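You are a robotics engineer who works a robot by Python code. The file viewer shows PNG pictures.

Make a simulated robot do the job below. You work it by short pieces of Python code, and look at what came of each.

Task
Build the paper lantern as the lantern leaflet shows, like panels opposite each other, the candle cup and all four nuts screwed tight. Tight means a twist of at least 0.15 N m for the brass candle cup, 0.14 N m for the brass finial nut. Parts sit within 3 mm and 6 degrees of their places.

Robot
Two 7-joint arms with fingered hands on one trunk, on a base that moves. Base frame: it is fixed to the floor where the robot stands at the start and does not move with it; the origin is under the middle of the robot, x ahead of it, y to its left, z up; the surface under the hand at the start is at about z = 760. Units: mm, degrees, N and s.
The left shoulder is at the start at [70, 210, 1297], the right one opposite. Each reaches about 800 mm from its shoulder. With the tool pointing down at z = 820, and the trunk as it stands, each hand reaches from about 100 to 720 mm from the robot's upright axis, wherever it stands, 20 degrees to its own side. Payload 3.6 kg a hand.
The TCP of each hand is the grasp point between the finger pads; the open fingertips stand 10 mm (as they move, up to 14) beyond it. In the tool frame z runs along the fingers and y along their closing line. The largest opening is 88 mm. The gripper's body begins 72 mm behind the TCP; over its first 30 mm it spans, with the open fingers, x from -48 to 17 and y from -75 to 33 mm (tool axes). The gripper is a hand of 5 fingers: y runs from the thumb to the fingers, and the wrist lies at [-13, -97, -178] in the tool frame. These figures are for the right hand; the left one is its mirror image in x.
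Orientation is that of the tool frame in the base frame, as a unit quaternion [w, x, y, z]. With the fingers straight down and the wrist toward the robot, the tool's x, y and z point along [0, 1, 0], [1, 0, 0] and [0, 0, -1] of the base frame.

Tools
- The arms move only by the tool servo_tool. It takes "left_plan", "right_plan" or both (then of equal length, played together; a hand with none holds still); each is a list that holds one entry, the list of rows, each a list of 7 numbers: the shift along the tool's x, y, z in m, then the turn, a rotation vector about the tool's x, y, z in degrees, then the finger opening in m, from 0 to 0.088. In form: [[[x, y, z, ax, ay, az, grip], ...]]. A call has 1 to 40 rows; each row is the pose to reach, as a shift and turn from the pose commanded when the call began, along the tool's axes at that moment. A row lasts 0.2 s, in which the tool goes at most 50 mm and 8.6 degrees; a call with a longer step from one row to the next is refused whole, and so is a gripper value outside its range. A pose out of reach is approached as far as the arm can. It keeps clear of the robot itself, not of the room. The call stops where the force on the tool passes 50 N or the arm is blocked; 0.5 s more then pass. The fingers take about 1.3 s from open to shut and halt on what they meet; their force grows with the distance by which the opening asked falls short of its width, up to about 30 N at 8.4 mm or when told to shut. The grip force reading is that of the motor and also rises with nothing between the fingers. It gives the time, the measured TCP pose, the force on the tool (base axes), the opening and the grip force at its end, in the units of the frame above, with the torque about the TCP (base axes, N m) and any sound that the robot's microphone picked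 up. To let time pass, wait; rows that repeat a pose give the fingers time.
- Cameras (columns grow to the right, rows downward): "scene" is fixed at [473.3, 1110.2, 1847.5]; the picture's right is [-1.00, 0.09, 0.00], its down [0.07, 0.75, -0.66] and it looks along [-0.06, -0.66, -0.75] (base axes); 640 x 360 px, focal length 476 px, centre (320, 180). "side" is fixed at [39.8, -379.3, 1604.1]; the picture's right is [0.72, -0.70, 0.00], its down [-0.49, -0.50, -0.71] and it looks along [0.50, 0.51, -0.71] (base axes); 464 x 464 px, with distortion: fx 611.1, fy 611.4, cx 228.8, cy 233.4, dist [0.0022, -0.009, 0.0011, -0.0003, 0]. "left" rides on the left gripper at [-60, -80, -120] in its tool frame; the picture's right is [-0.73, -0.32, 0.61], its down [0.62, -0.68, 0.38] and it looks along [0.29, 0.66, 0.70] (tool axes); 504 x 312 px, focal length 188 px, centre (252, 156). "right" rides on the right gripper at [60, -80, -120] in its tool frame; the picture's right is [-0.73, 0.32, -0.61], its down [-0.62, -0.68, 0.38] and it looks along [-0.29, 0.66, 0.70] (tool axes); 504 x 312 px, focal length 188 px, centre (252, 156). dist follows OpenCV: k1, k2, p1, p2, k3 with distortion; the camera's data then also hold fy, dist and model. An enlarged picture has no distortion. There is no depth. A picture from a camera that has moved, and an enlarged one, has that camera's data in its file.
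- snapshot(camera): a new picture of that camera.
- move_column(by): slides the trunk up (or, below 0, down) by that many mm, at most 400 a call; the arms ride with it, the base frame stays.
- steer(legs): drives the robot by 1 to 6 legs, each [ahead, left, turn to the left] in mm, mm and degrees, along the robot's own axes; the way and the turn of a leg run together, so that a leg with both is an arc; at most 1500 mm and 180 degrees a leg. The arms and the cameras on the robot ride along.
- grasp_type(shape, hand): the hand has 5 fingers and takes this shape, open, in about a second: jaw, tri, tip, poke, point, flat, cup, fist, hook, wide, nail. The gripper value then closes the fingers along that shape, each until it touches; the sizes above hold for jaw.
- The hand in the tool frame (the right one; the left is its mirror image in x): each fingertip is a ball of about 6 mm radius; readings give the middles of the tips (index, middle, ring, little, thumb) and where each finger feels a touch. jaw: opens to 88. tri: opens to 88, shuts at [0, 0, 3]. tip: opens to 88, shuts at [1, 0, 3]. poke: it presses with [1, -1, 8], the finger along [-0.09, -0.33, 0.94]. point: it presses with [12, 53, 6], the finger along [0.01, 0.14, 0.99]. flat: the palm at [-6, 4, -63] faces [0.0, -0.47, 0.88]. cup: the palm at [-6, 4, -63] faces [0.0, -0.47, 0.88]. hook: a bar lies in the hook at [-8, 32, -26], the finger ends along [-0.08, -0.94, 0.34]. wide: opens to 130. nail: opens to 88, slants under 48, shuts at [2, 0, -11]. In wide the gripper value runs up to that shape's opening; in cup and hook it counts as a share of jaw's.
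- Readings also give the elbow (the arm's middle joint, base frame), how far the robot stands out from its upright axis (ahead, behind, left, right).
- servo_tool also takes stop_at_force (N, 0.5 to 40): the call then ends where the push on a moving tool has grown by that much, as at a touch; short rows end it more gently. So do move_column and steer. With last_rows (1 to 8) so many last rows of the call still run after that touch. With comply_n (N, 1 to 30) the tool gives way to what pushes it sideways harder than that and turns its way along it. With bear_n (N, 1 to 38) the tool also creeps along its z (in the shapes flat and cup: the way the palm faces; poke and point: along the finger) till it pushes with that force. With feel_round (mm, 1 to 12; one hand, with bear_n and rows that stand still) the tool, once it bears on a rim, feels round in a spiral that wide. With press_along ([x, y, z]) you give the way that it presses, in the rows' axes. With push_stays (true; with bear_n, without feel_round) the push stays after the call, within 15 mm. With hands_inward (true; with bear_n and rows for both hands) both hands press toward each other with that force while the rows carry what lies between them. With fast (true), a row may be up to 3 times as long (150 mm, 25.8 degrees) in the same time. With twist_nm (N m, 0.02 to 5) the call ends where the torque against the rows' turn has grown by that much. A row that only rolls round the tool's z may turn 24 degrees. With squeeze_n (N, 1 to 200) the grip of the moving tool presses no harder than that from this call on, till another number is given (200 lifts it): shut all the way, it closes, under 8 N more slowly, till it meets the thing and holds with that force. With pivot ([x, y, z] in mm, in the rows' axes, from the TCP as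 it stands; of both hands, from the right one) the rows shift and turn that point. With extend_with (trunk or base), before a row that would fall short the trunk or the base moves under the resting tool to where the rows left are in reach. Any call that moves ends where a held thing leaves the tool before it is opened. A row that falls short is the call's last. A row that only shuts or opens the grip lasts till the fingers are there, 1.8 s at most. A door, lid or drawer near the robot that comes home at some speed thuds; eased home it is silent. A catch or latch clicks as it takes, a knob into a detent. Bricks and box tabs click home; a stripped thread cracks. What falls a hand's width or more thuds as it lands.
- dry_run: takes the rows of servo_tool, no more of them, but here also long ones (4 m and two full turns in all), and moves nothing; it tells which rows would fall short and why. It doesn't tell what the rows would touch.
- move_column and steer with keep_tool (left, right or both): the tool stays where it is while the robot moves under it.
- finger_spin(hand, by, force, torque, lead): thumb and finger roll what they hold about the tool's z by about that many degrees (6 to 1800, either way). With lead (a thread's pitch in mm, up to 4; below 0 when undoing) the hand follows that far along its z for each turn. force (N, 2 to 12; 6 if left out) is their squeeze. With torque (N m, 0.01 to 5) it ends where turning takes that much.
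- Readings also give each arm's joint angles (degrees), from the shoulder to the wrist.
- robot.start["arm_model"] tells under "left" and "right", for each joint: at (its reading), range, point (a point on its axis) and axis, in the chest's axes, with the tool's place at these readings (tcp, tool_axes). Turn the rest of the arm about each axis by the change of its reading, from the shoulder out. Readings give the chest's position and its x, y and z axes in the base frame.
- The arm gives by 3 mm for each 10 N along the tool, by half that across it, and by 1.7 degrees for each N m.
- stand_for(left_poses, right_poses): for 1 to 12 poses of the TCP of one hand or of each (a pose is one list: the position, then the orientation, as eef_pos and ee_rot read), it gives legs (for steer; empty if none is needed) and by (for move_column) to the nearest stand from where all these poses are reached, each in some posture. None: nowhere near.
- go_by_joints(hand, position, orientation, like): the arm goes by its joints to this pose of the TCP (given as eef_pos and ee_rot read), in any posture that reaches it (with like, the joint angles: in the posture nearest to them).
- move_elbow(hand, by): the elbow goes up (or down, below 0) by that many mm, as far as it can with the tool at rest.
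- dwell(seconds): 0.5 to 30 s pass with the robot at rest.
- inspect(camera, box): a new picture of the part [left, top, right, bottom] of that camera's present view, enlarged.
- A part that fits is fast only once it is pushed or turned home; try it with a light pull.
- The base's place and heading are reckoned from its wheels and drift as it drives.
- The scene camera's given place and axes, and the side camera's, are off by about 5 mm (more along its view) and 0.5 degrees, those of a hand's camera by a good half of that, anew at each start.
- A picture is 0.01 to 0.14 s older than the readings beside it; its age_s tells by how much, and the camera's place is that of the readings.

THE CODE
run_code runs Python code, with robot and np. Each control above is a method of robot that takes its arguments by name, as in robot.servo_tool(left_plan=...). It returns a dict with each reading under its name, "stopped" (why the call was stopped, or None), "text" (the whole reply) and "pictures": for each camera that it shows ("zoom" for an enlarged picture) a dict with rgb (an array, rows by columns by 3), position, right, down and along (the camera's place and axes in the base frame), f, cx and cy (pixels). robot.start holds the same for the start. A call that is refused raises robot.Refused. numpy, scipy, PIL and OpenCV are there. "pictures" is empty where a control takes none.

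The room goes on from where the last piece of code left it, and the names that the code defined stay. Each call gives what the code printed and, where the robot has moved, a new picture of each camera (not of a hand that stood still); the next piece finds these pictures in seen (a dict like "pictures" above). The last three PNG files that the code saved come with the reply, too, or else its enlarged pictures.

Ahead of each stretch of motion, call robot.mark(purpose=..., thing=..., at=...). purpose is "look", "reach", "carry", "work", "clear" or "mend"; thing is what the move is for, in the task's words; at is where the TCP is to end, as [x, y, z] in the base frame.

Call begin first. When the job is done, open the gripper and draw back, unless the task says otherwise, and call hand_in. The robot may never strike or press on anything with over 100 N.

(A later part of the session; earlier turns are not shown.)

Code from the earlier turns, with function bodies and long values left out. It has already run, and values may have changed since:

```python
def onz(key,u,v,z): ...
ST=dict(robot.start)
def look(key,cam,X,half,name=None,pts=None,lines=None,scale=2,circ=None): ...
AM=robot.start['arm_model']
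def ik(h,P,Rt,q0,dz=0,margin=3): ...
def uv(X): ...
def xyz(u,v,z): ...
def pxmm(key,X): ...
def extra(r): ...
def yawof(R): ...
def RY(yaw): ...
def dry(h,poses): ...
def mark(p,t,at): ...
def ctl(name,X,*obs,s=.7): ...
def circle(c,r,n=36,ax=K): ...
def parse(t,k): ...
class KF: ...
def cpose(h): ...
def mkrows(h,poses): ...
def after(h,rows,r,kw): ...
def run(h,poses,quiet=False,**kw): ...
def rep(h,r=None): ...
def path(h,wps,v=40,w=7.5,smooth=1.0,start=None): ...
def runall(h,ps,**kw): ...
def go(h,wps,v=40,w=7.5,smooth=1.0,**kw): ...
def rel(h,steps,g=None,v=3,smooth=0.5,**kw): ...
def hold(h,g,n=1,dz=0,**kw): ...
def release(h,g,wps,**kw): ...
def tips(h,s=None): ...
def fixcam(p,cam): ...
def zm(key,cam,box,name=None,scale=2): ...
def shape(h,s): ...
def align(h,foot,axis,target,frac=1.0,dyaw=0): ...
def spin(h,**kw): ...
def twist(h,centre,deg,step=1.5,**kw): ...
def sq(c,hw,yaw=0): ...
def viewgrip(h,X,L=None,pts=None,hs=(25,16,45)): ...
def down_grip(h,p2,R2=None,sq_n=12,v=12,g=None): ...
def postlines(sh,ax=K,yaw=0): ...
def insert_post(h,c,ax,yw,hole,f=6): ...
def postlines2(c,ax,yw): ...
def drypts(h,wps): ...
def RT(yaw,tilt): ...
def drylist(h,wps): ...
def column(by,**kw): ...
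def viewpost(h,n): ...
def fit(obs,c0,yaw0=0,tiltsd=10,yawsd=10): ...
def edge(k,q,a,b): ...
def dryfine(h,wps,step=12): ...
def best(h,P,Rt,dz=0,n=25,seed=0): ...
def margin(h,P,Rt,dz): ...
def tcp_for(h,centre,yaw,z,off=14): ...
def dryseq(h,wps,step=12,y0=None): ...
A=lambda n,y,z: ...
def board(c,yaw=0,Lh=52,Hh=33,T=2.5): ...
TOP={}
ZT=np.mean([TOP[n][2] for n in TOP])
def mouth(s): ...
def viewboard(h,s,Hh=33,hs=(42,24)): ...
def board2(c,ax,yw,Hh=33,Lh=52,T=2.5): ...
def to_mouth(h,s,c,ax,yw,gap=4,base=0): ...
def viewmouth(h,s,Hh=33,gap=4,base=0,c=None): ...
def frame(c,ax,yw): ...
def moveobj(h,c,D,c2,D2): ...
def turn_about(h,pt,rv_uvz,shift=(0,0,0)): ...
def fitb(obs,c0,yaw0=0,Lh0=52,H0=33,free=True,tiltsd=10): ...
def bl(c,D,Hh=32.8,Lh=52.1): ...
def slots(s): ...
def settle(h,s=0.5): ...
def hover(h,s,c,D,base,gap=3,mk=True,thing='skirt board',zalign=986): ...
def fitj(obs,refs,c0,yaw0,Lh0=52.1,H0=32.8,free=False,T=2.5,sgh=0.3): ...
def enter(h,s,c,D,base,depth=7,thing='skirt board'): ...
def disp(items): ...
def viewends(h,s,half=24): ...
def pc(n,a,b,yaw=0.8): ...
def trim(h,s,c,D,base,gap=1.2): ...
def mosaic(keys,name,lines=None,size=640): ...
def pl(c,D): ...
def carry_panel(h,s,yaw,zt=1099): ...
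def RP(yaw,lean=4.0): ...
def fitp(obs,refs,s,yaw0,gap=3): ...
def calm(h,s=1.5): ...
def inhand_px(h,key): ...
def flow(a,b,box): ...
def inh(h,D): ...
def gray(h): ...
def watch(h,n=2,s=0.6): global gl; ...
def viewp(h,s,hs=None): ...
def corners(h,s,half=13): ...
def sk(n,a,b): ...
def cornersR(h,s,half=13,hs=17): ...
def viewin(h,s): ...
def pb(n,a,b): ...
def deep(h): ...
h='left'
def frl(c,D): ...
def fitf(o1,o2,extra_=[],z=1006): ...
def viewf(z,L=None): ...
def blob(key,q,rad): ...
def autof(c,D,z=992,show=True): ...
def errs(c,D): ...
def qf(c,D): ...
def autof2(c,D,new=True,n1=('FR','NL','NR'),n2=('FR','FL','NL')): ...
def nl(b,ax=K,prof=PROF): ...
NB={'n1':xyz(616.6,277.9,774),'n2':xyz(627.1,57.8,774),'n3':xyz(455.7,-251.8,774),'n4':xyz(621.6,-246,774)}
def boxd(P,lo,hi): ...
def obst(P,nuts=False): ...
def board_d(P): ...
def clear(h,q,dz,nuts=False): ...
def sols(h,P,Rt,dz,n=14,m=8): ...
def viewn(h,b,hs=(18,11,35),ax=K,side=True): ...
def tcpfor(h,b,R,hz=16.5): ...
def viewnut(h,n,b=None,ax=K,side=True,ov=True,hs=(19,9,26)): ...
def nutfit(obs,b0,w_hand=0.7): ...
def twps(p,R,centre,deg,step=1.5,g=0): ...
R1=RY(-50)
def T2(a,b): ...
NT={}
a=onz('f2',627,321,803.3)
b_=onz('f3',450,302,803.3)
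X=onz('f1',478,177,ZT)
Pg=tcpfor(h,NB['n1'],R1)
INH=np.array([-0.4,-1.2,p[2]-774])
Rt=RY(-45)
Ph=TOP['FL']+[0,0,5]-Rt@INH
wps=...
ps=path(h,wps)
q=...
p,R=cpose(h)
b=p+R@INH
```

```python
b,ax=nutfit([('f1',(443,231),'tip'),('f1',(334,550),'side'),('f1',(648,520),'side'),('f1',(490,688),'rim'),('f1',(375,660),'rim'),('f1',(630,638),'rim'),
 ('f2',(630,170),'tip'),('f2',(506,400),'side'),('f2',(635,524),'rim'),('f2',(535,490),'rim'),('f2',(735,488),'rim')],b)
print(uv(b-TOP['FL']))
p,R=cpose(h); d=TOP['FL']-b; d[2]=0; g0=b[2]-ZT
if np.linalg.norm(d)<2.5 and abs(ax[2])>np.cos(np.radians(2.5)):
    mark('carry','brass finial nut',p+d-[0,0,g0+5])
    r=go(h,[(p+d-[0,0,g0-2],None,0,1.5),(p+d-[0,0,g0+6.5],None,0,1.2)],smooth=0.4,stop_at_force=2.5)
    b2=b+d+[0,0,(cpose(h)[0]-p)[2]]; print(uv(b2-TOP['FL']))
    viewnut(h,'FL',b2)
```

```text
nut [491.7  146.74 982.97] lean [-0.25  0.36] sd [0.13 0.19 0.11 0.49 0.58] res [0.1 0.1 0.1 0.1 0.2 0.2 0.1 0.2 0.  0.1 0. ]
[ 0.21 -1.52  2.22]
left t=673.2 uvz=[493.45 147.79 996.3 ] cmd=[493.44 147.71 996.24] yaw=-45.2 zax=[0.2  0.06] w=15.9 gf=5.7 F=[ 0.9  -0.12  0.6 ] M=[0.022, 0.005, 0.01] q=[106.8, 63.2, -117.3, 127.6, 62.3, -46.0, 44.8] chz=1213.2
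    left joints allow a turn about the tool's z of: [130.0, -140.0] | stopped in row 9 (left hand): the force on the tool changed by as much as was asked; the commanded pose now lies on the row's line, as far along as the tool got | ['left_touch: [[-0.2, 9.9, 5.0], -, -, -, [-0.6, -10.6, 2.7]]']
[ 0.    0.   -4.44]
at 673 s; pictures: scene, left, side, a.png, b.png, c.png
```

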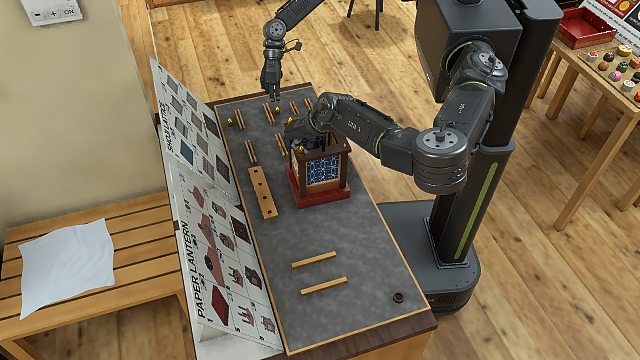

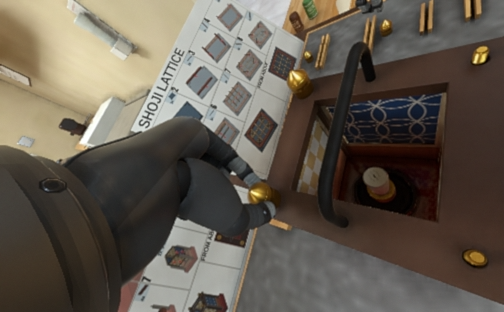

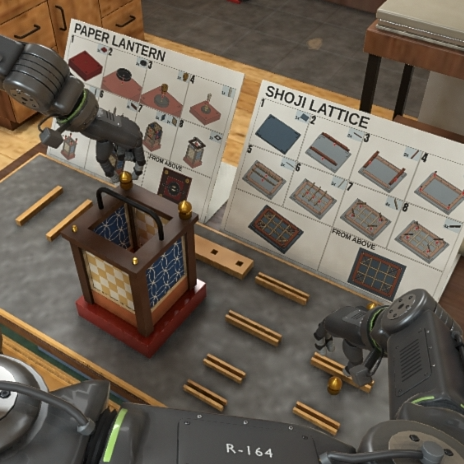

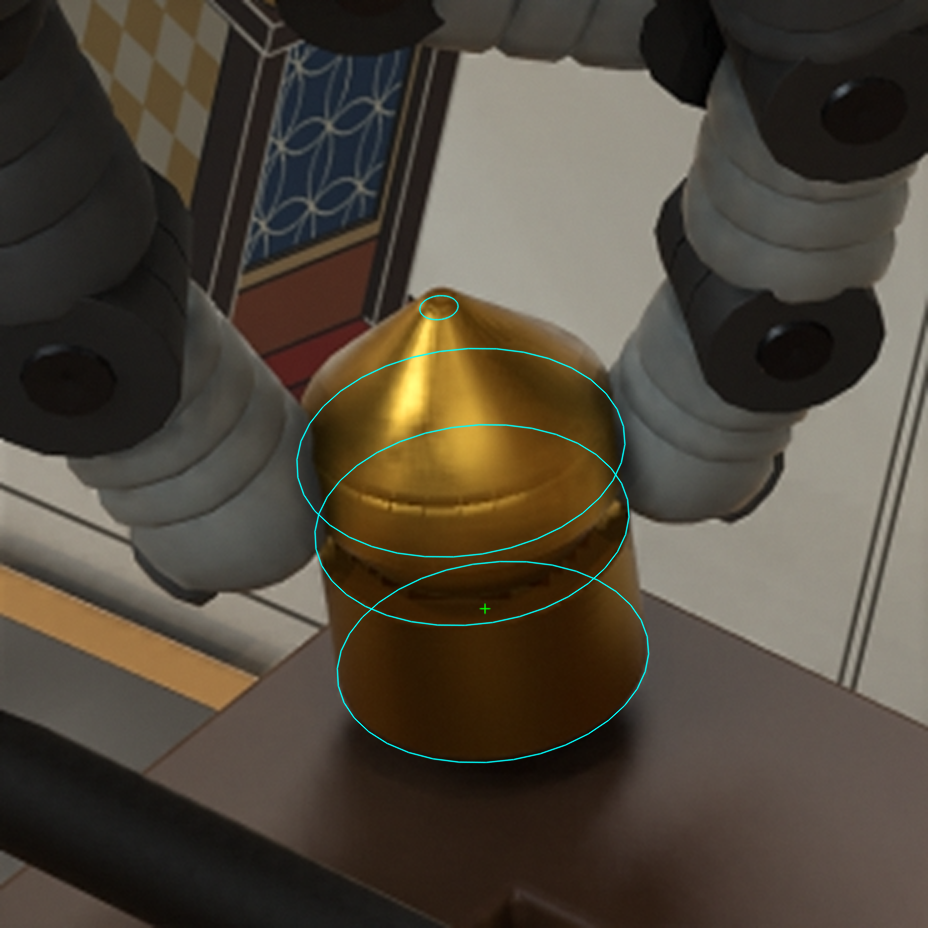

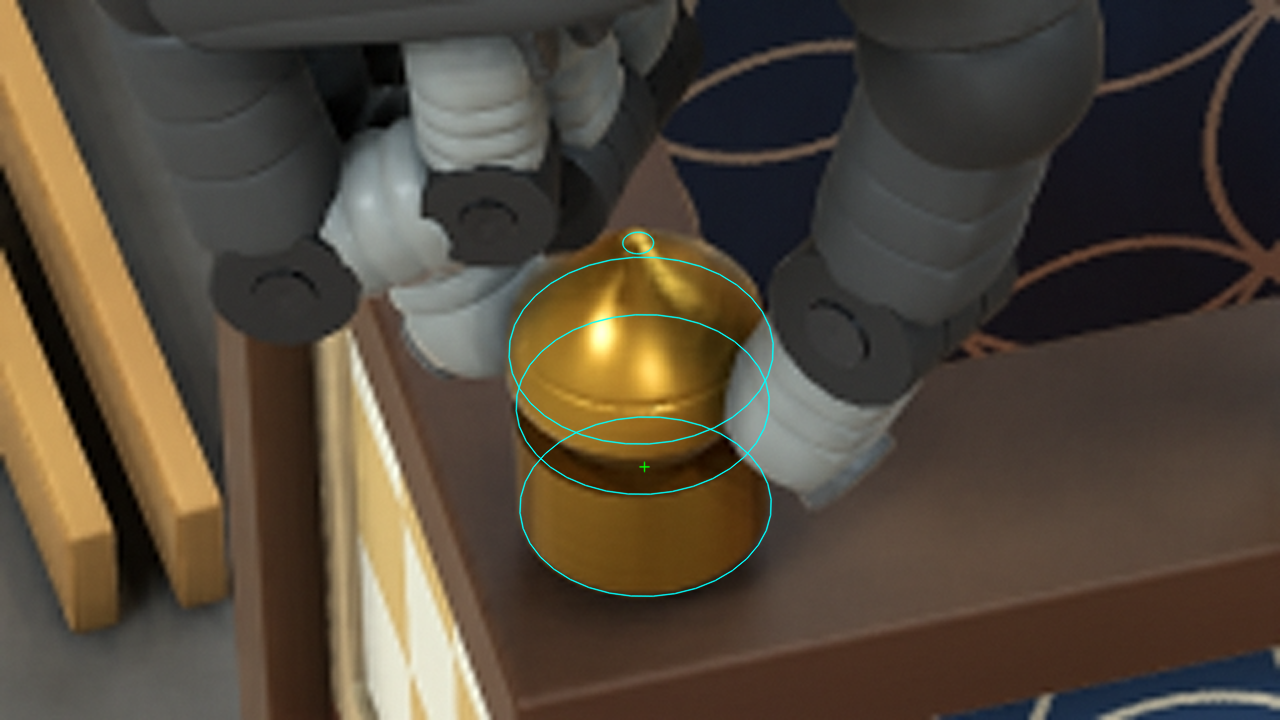

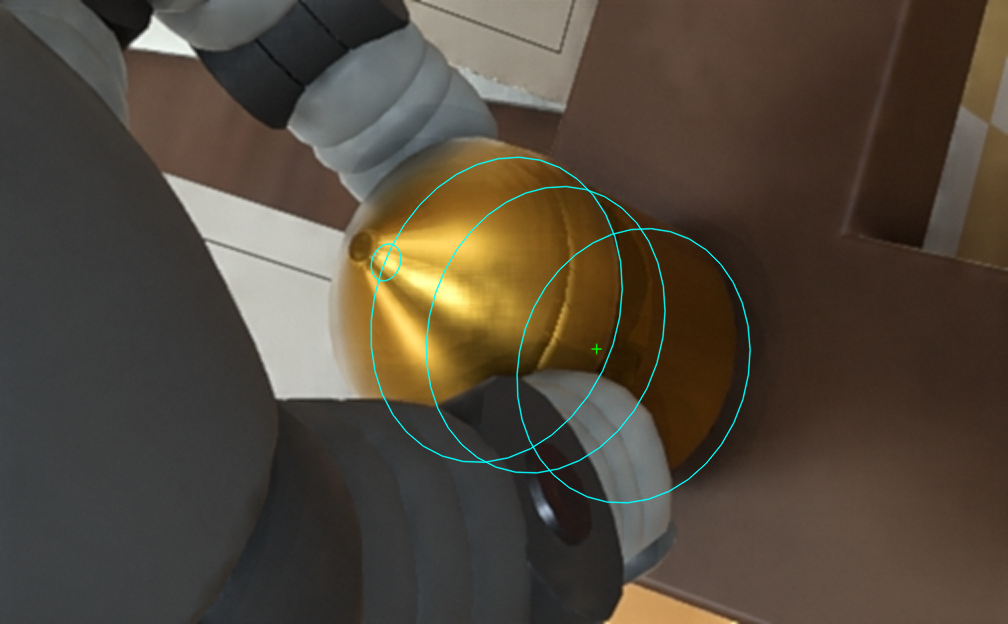

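```python
mark('work','brass finial nut',cpose(h)[0]-[0,0,3.5])
r=spin(h,by=900,force=6,lead=1.0); print(r['text'][:1500])
viewnut(h,'FL',b2-[0,0,2.6])
```

```text
left t=726.7 uvz=[493.04 146.96 994.3 ] cmd=[493.06 147.   994.4 ] yaw=-45.2 zax=[0.22 0.06] w=23.1 gf=0.1 F=[-0.03  0.32  0.9 ] M=[-0.01, 0.002, 0.02] q=[106.4, 63.2, -117.3, 127.5, 61.9, -45.9, 44.9] chz=1213.2
    fingers rolled: 902.0 | strokes: 27 | []
time_s: 726.7
left_eef_pos: [443.3, 261.1, 994.3]
left_ee_rot: [0.0, 0.872, 0.49, 0.002]
left_wrist_force: [-0.1, 0.3, 0.9]
left_moment: [-0.01, 0.0, 0.02]
left_width: 23.1
left_gripper_force: 0.1
left_shape: tip
left_fingertips: [[-0.6, 18.1, 4.0], [7.2, -2.1, -43.6], [20.9, -4.6, -50.0], [31.5, -5.9, -55.1], [-1.2, -19.8, 1.8]]
left_joint angles: [106.4, 63.2, -117.3, 127.5, 61.9, -45.9, 44.9]
left_elbow: [205.3, 561.6, 1246.8]
right_eef_pos: [502.5, -132.9, 853.2]
right_ee_rot: [-0.002, 0.097, 0.995, 0.003]
right_wrist_force: [-0.5, -0.4, 0.3]
right_moment: [0.01, -0.01, -0.02]
right_width: 28.7
right_gripper_force: 0.0
right_shape: tri
right_fingertips: [[8.1, 21.6, 4.3], [-6.7, 21.6, 3.1], [-21.2, -5.9, -47.5], [-29.1, -7.2, -52.5], [-0.1, -22.3, 3.2]]
right_joint angles: [75.4, 51.8, -101.6, 81.3, 122.6, -45.7, -69.8]
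right_elbow: [253.6, -346.1, 1155.2]
trunk travel left (down, up): [-749.0, 191.0]
robot x, y, heading: [-19.9, 88.9, 0.0]
stands out: [578.0, 267.0, 543.0, 502.0]
chest position: [-16.3, 86.8, 1213.2]
chest axes: [[1.0, -0.0001, -0.0027], [0.0001, 1.0, 0.0], [0.0027, 0.0, 1.0]]
fingers rolled: 902.0
strokes: 27
at 727 s; pictures: scene, left, side, a.png, b.png, c.png
```

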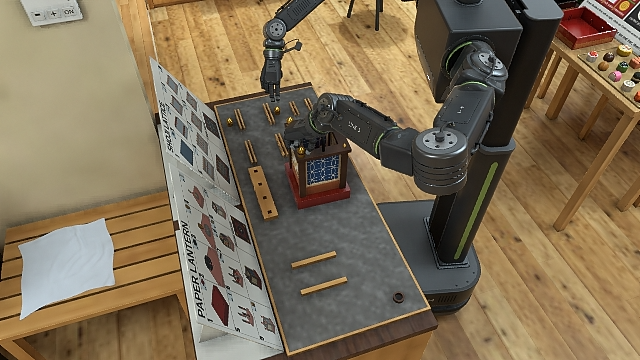

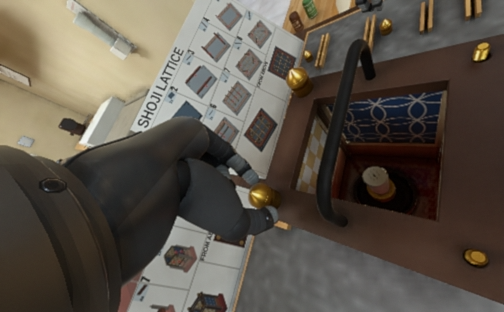

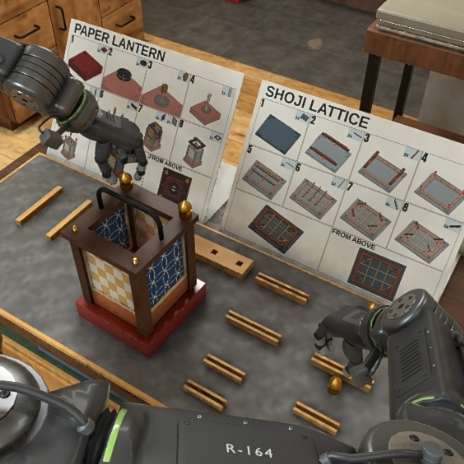

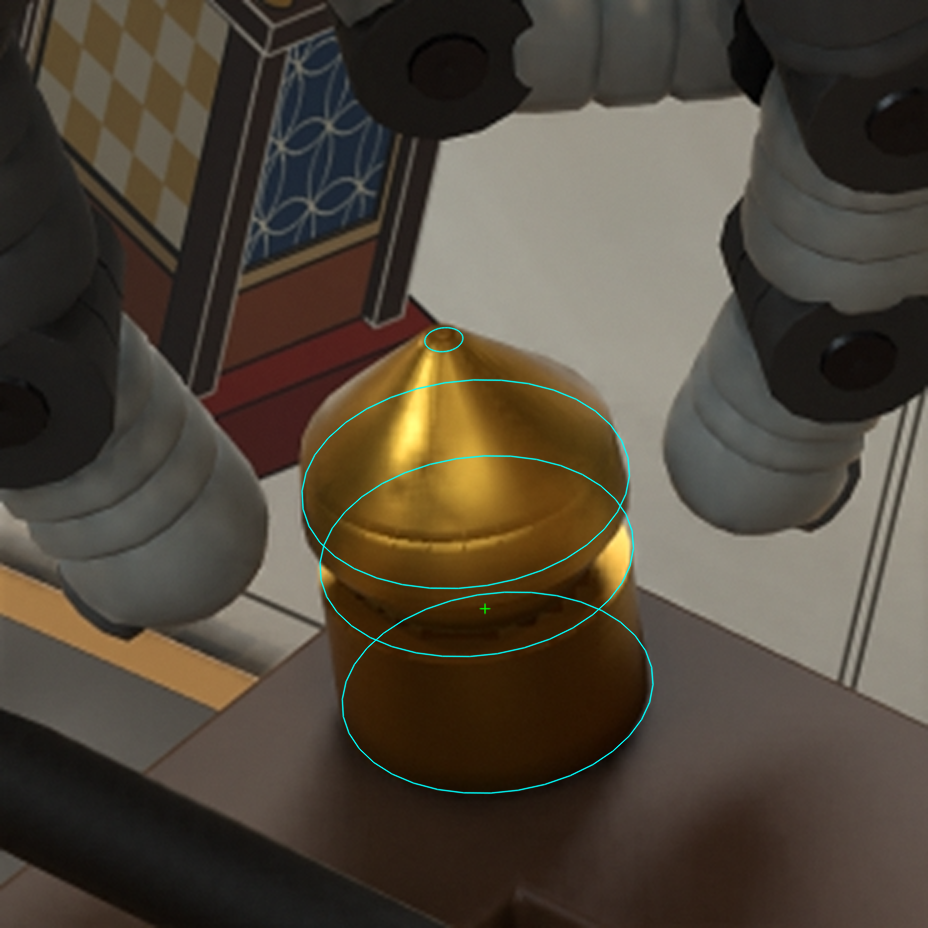

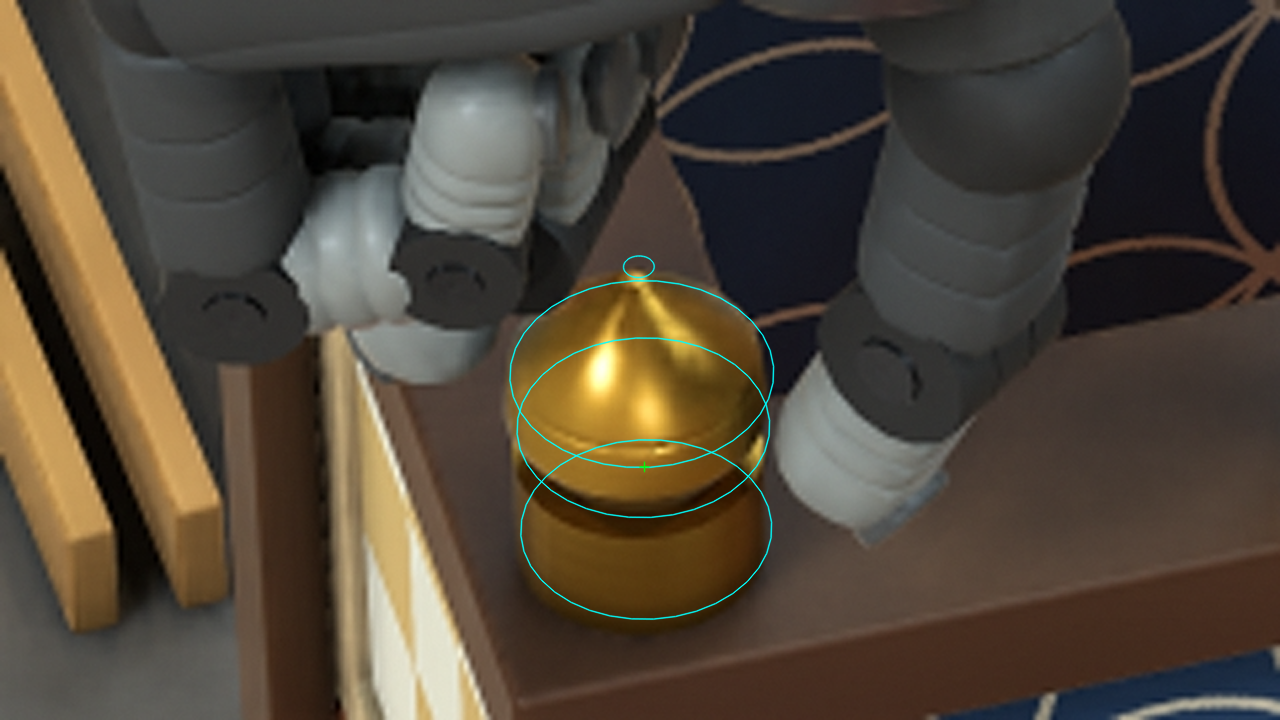

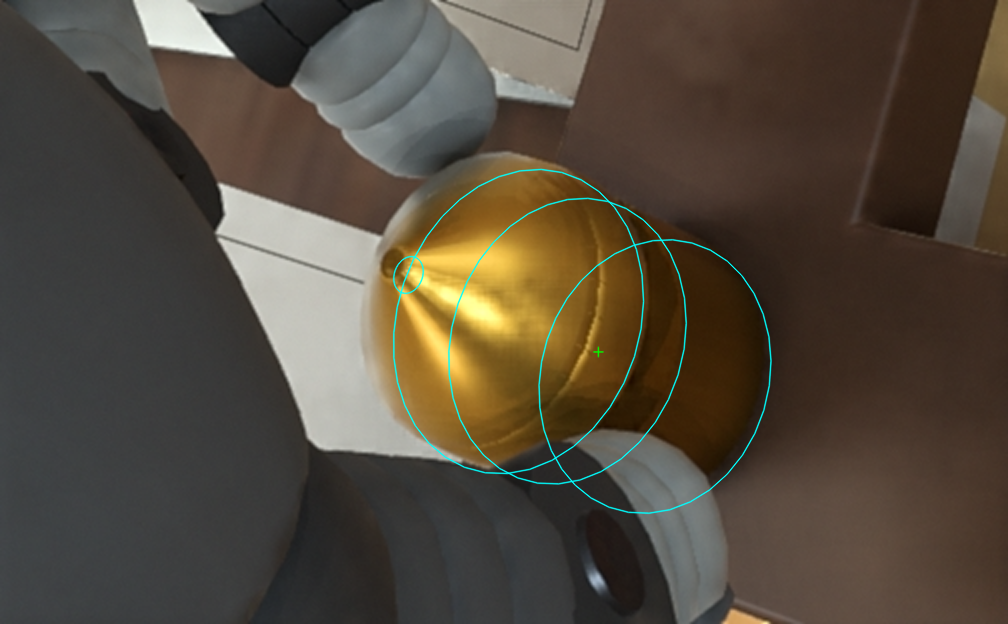

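```python
r=spin(h,by=540,force=6,lead=1.0); print(r['text'][-300:], r['stopped'])
viewnut(h,'FL',np.r_[b2[:2],972.7])
```

```text
(pose differs from commanded) [-0.47  4.81  3.  ] [   0.16   -0.13 -130.27]
left t=788.6 uvz=[492.59 151.81 997.4 ] cmd=[492.6  151.75 997.37] yaw=-175.5 zax=[ 0.06 -0.25] w=24.5 gf=0.1 F=[0.7  0.75 0.1 ] M=[-0.005, -0.019, -0.04] q=[118.3, 23.8, -146.4, 83.3, 156.9, -80.8, -139.2] chz=1214.7
    fingers rolled: 398.0 | strokes: 13 | []
 -345.6, 1153.8]
trunk travel left (down, up): [-750.0, 190.0]
robot x, y, heading: [-19.9, 88.9, 0.0]
stands out: [616.0, 267.0, 394.0, 503.0]
chest position: [-16.4, 87.1, 1214.7]
chest axes: [[1.0, -0.0001, -0.0033], [0.0001, 1.0, 0.0005], [0.0033, -0.0005, 1.0]]
fingers rolled: 398.0
strokes: 13 None
at 789 s; pictures: scene, left, side, a.png, b.png, c.png
```

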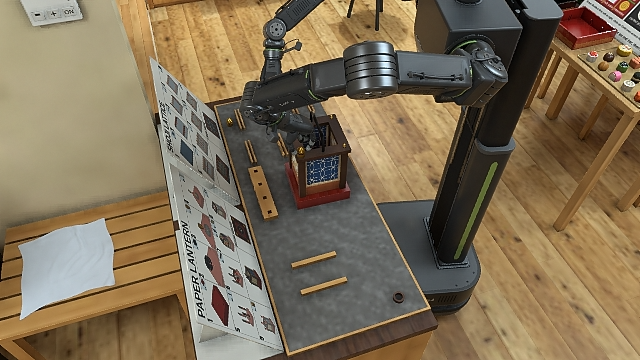

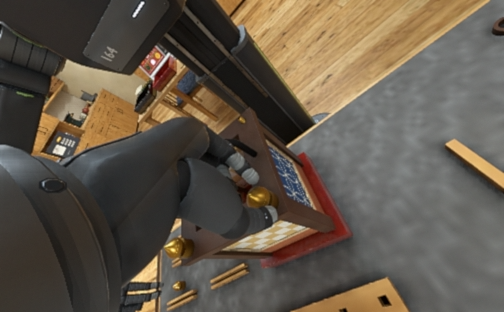

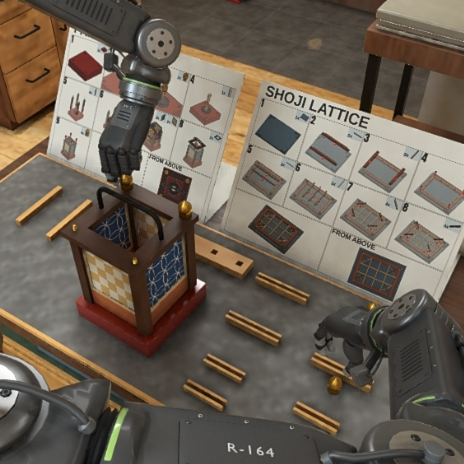

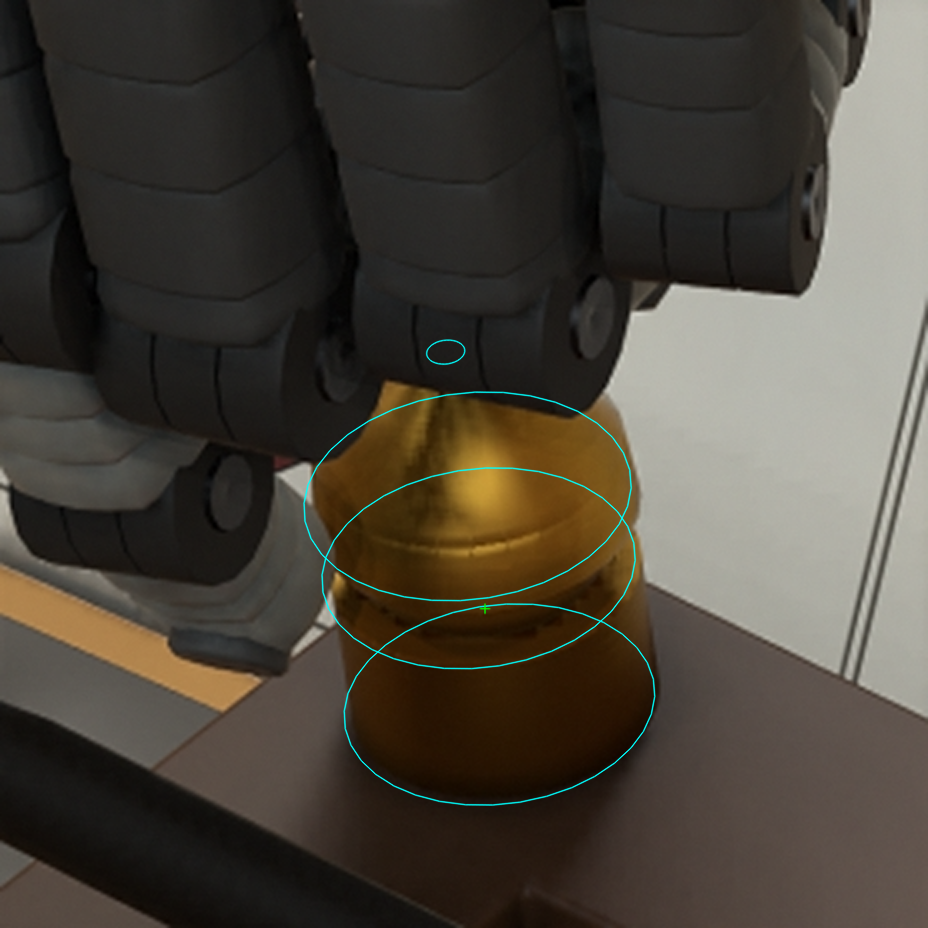

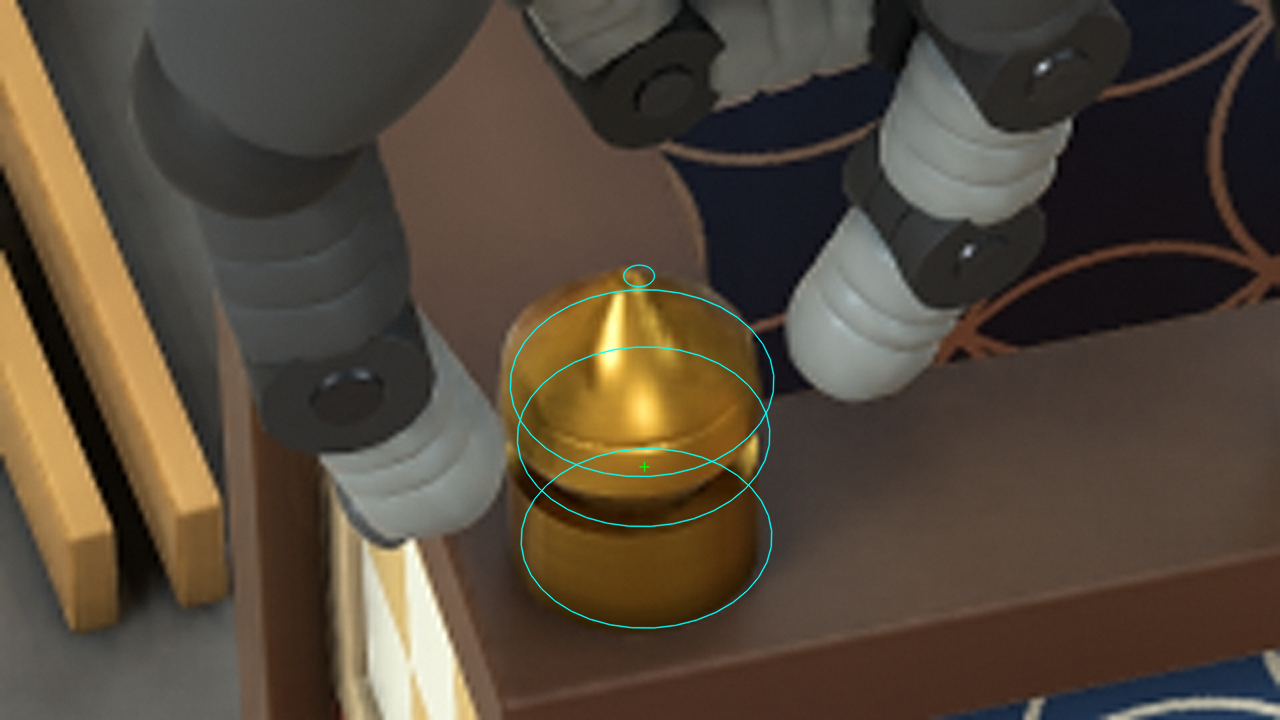

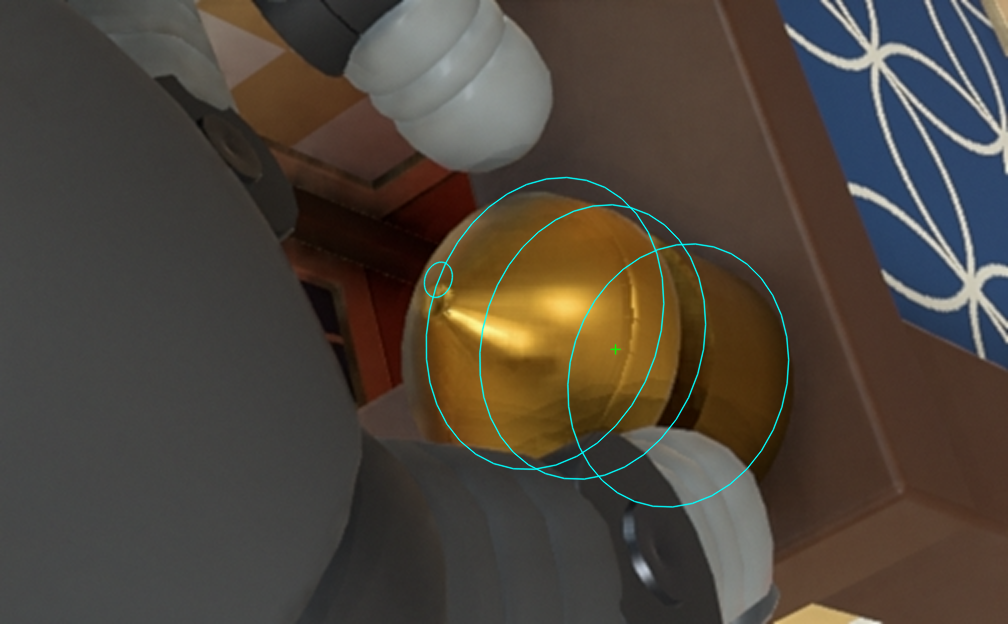

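```python
look('f1','side',TOP['FL']+[0,0,2],17,'a.png'); look('f2','scene',TOP['FL']+[0,0,8],12,'b.png'); look('f3',h,TOP['FL']+[0,0,6],22,'c.png')
```

```text
at 789 s; pictures: a.png, b.png, c.png
```

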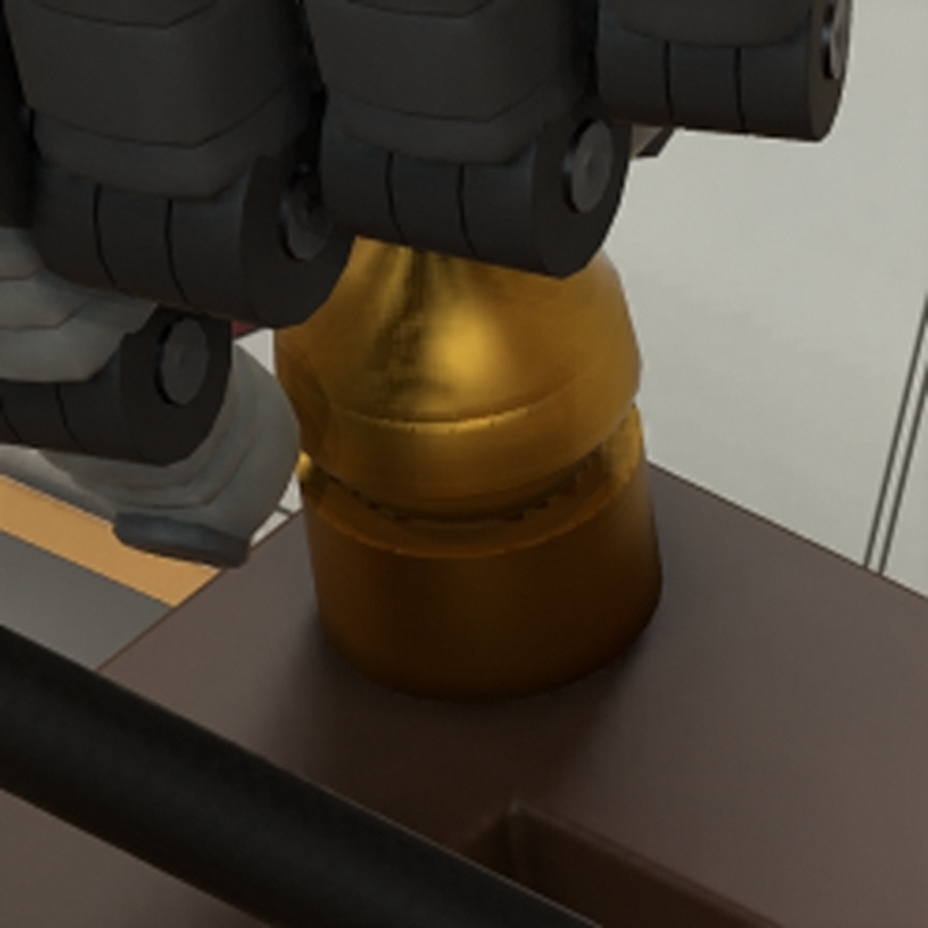

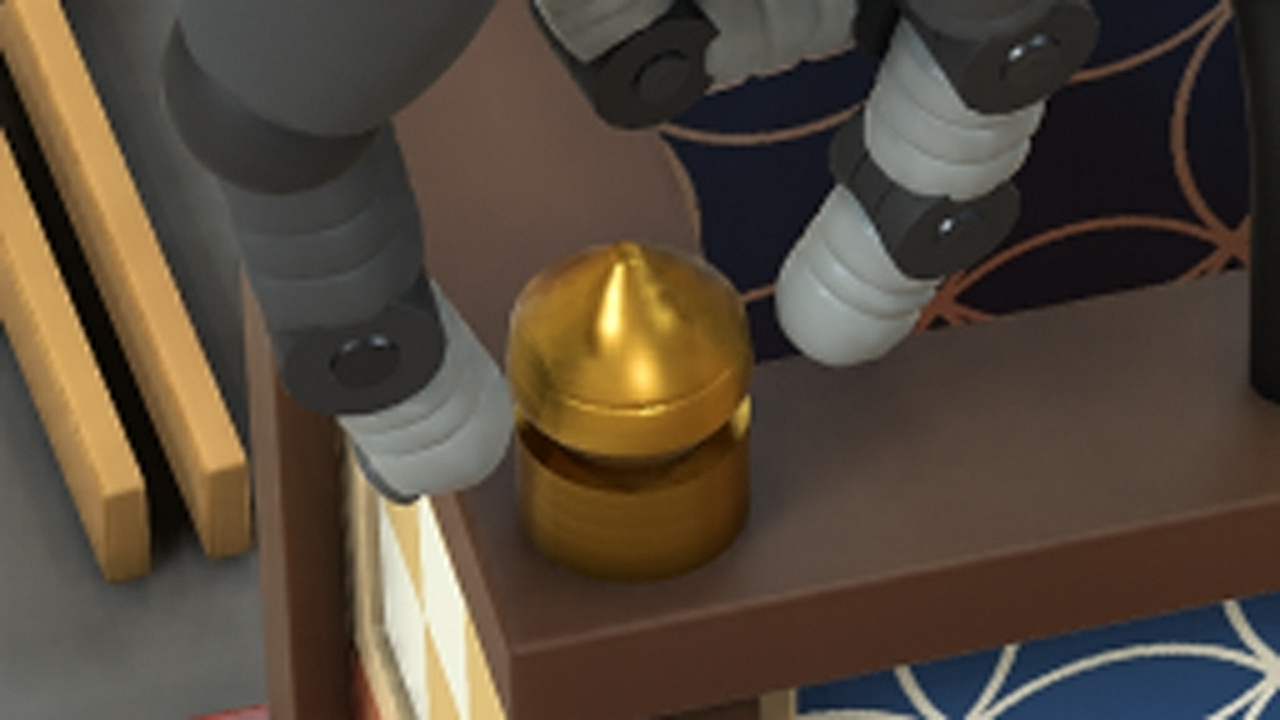

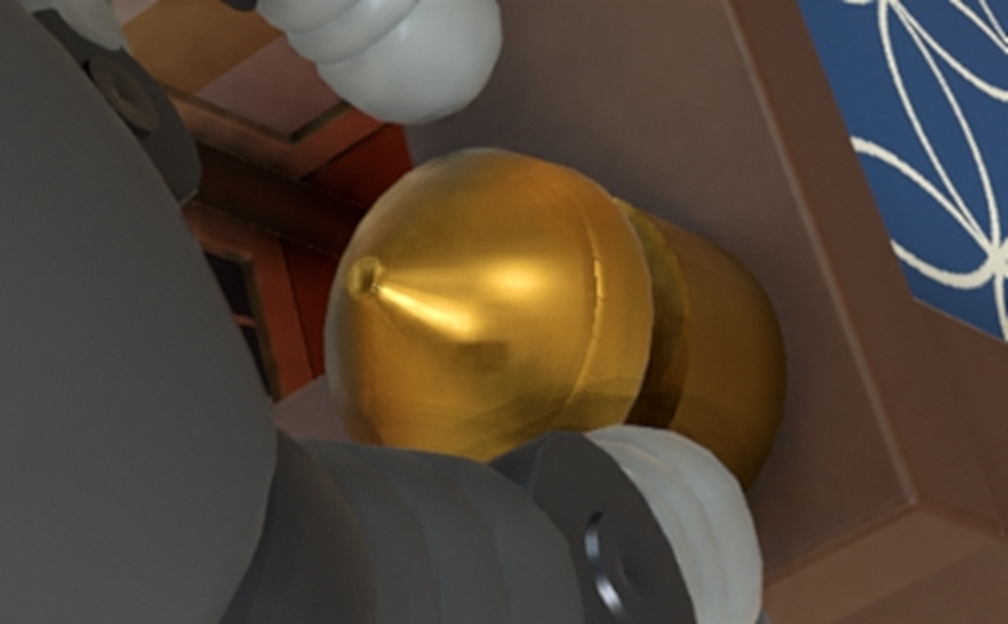

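```python
bb,ax=nutfit([('f1',(480,698),'rim'),('f1',(400,688),'rim'),('f1',(600,670),'rim'),('f1',(313,570),'side'),('f1',(655,520),'side'),('f1',(470,556),'top'),
 ('f2',(626,251),'tip'),('f2',(635,580),'rim'),('f2',(518,470),'side'),('f2',(750,470),'side'),('f3',(366,276),'tip'),('f3',(786,370),'rim')],np.r_[b2[:2],972.7])
print(uv(tips(h)[0]),uv(tips(h)[4]),uv(cpose(h)[0]))
```

```text
nut [492.54 148.71 972.56] lean [-0.45 -1.89] sd [0.13 0.22 0.11 0.52 0.73] res [0.3 0.2 0.  0.1 0.2 0.4 0.3 0.2 0.2 0.1 0.5 0.2]
[474.91 149.65 994.66] [511.79 153.95 994.58] [492.6  151.75 997.37]
at 789 s; pictures: none, as the robot has not moved
```

```python
bFL=bb.copy(); cen=bFL+ax*17
print(AM[h]['range'])
Rg=RY(-112); Pg=tcpfor(h,np.r_[cen[:2],bFL[2]],Rg,16.5); print(uv(Pg))
pa=path(h,[(Pg+[0,0,3],RY(-140),30),(Pg,Rg,28)],w=8)
dry(h,pa); dry(h,pa+twps(Pg,Rg,np.r_[cen[:2],Pg[2]],60,step=5))
q=ST[h+'_joint angles']
for y in(-175,-160,-140,-125,-112):
    q,e=ik(h,tcpfor(h,bFL,RY(y)),RY(y),q); print(y,q.round(),round(e,4),clear(h,q,0))
```

```text
[[-66.0, 170.0], [-23.0, 147.0], [-147.0, 147.0], [2.0, 144.0], [-164.0, 164.0], [-81.0, 81.0], [-172.0, 172.0]]
[493.33 147.78 989.06]
dry 10 : every row is in reach | left fingertips at the last pose, as now bent (base frame): [[442.0, 247.0, 987.0], [451.0, 267.0, 1031.0], [466.0, 268.0, 1037.0], [476.0, 267.0, 1042.0], [447.0, 283.0, 987.0]]
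dry 22 : every row is in reach | left fingertips at the last pose, as now bent (base frame): [[427.0, 257.0, 987.0], [449.0, 259.0, 1031.0], [457.0, 247.0, 1037.0], [462.0, 238.0, 1042.0], [461.0, 271.0, 987.0]]
-175 [ 116.   25. -144.   85.  154.  -78. -136.] 0.0313 ({'upper': (267, 445), 'fore': (151, 221), 'wrist': (61, 226), 'cam': (120, 235), 'little': (36, 289), 'index': (5, 297)}, array([ 406.,  322., 1321.]))
-160 [ 116.   28. -144.   84.  158.  -75. -127.] 0.0001 ({'upper': (271, 446), 'fore': (154, 216), 'wrist': (65, 221), 'cam': (123, 246), 'little': (52, 276), 'index': (11, 294)}, array([ 404.,  340., 1318.]))
-140 [ 118.   35. -144.   90.  160.  -64. -112.] 0.0005 ({'upper': (278, 455), 'fore': (151, 227), 'wrist': (64, 232), 'cam': (122, 274), 'little': (57, 264), 'index': (15, 291)}, array([ 394.,  374., 1318.]))
-125 [ 120.   40. -144.   96.  159.  -54. -100.] 0.0003 ({'upper': (283, 463), 'fore': (150, 241), 'wrist': (64, 239), 'cam': (112, 296), 'little': (58, 256), 'index': (21, 286)}, array([ 384.,  400., 1318.]))
-112 [ 121.   44. -144.  101.  155.  -45.  -87.] 0.0003 ({'upper': (286, 472), 'fore': (146, 256), 'wrist': (63, 243), 'cam': (102, 315), 'little': (60, 249), 'index': (27, 280)}, array([ 373.,  421., 1316.]))
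at 789 s; pictures: scene, side
```

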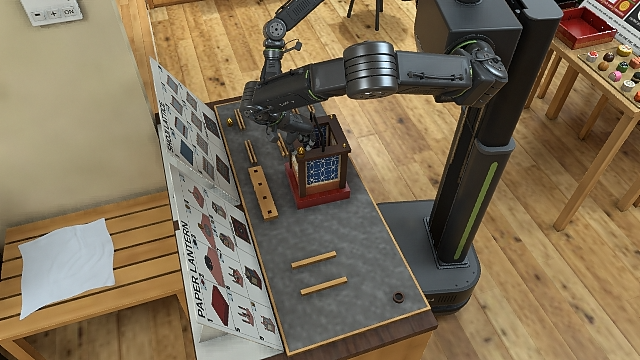

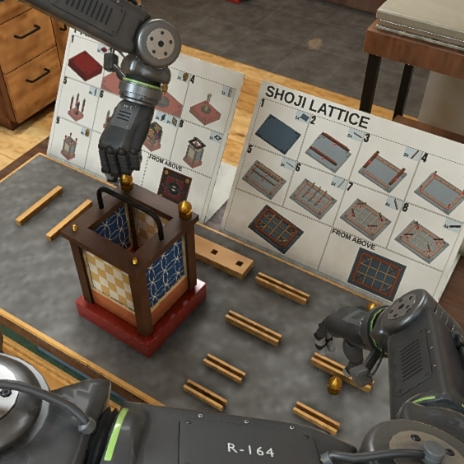

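```python
Rg=RY(-75); Pg=tcpfor(h,np.r_[cen[:2],bFL[2]],Rg,16.5)
Rm=RY(-145); Pm=tcpfor(h,np.r_[cen[:2],bFL[2]],Rm,21)
mark('reach','brass finial nut',Pg)
go(h,[(Pm,Rm,31),(Pg,Rg,29)],w=8)
viewn(h,bFL,hs=(19,11,30))
```

```text
left t=792.1 uvz=[494.59 149.88 989.7 ] cmd=[493.98 149.15 989.38] yaw=-75.0 zax=[0.   0.06] w=29.5 gf=0.1 F=[-0.65 -0.15 -0.4 ] M=[-0.017, -0.027, 0.02] q=[111.8, 61.5, -124.5, 116.8, 102.1, -35.6, -15.3] chz=1211.5
    left joints allow a turn about the tool's z of: [100.0, -170.0] | []
at 792 s; pictures: scene, left, side, a.png, b.png, c.png
```

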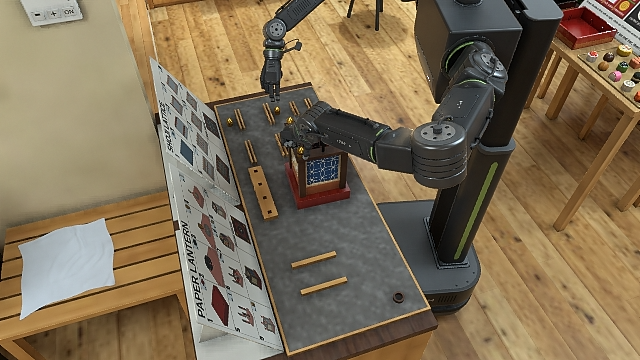

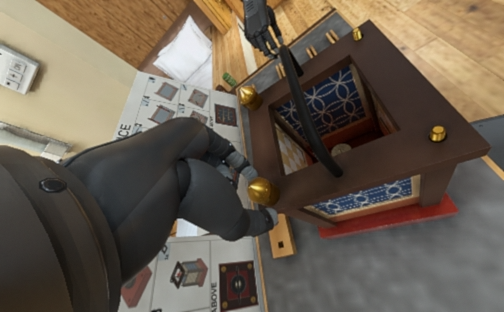

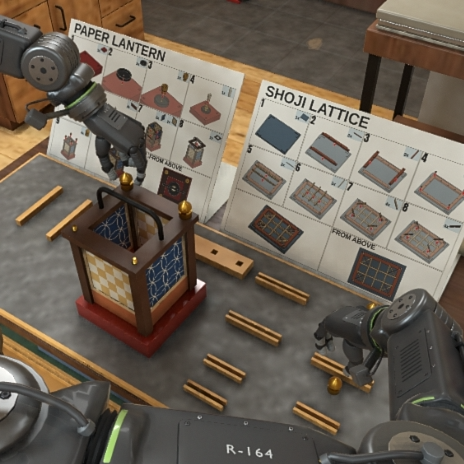

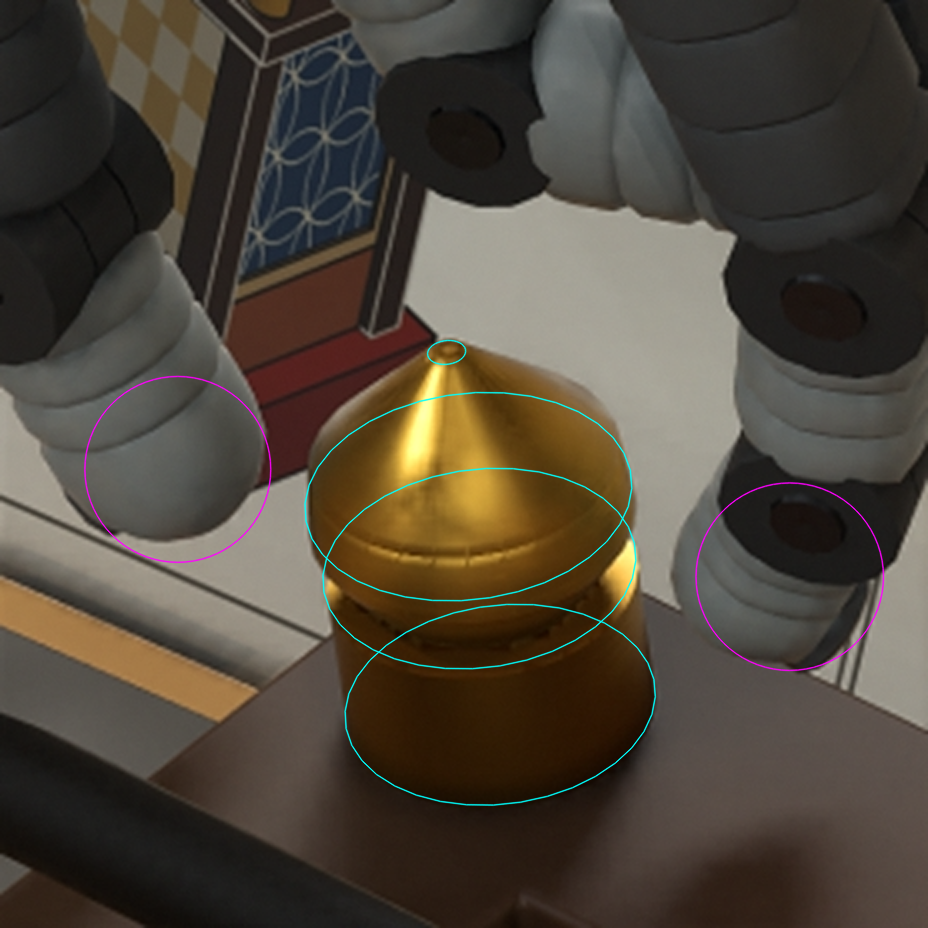

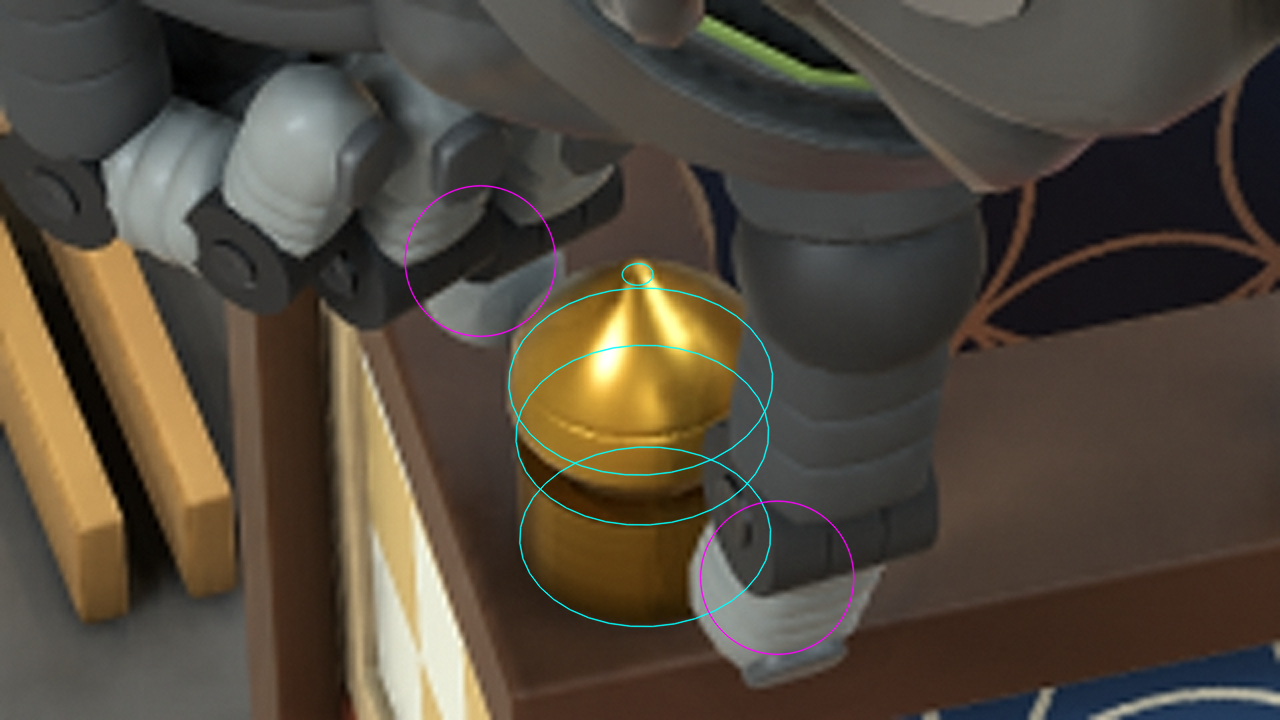

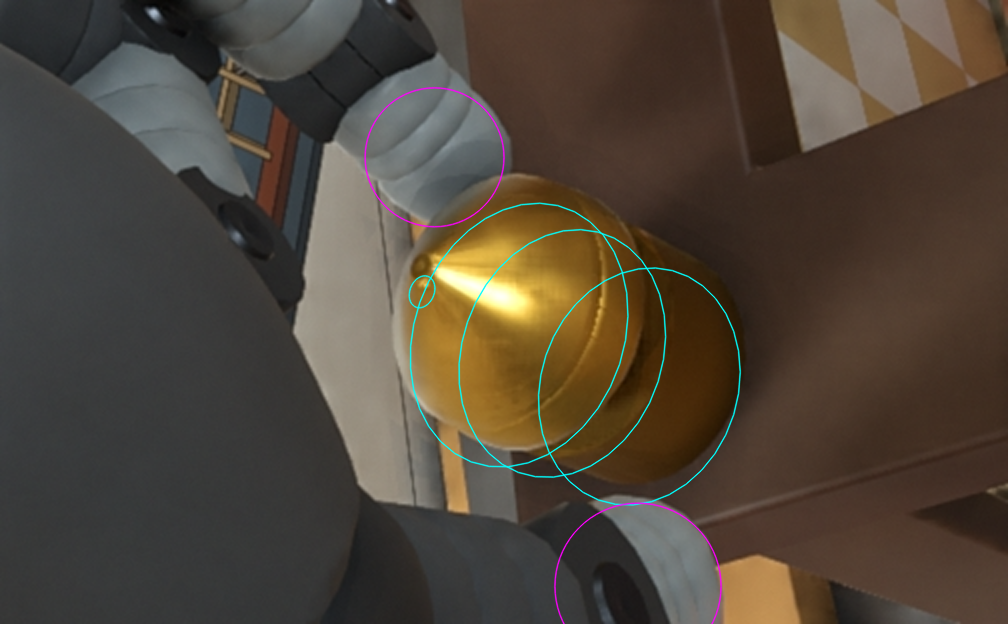

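```python
p,R=cpose(h); p2=p+xyz(-1.2,-1.8,-0.3)
mark('work','brass finial nut',p2)
r=run(h,[(p2,R,26),(p2,R,0),(p2,R,0),(p2,R,0)],squeeze_n=22)
viewn(h,bFL,hs=(19,11,30))
print(ST[h+'_fingertips'])
```

```text
left t=793.7 uvz=[494.1  149.17 989.5 ] cmd=[493.22 147.96 989.22] yaw=-75.0 zax=[0.01 0.01] w=17.1 gf=22.5 F=[-0.17 -0.27 -0.1 ] M=[-0.092, -0.039, 0.04] q=[111.6, 61.4, -124.6, 117.1, 101.6, -35.2, -14.9] chz=1211.5
    left joints allow a turn about the tool's z of: [100.0, -170.0] | ['left_touch: [[-1.2, 12.8, 1.9], -, -, -, [-0.9, -6.4, 0.8]]']
[[-1.7, 14.6, 3.4], [6.5, -3.2, -44.2], [21.1, -5.9, -50.3], [30.2, -7.0, -55.5], [-0.3, -9.8, 2.4]]
at 794 s; pictures: scene, left, side, a.png, b.png, c.png
```

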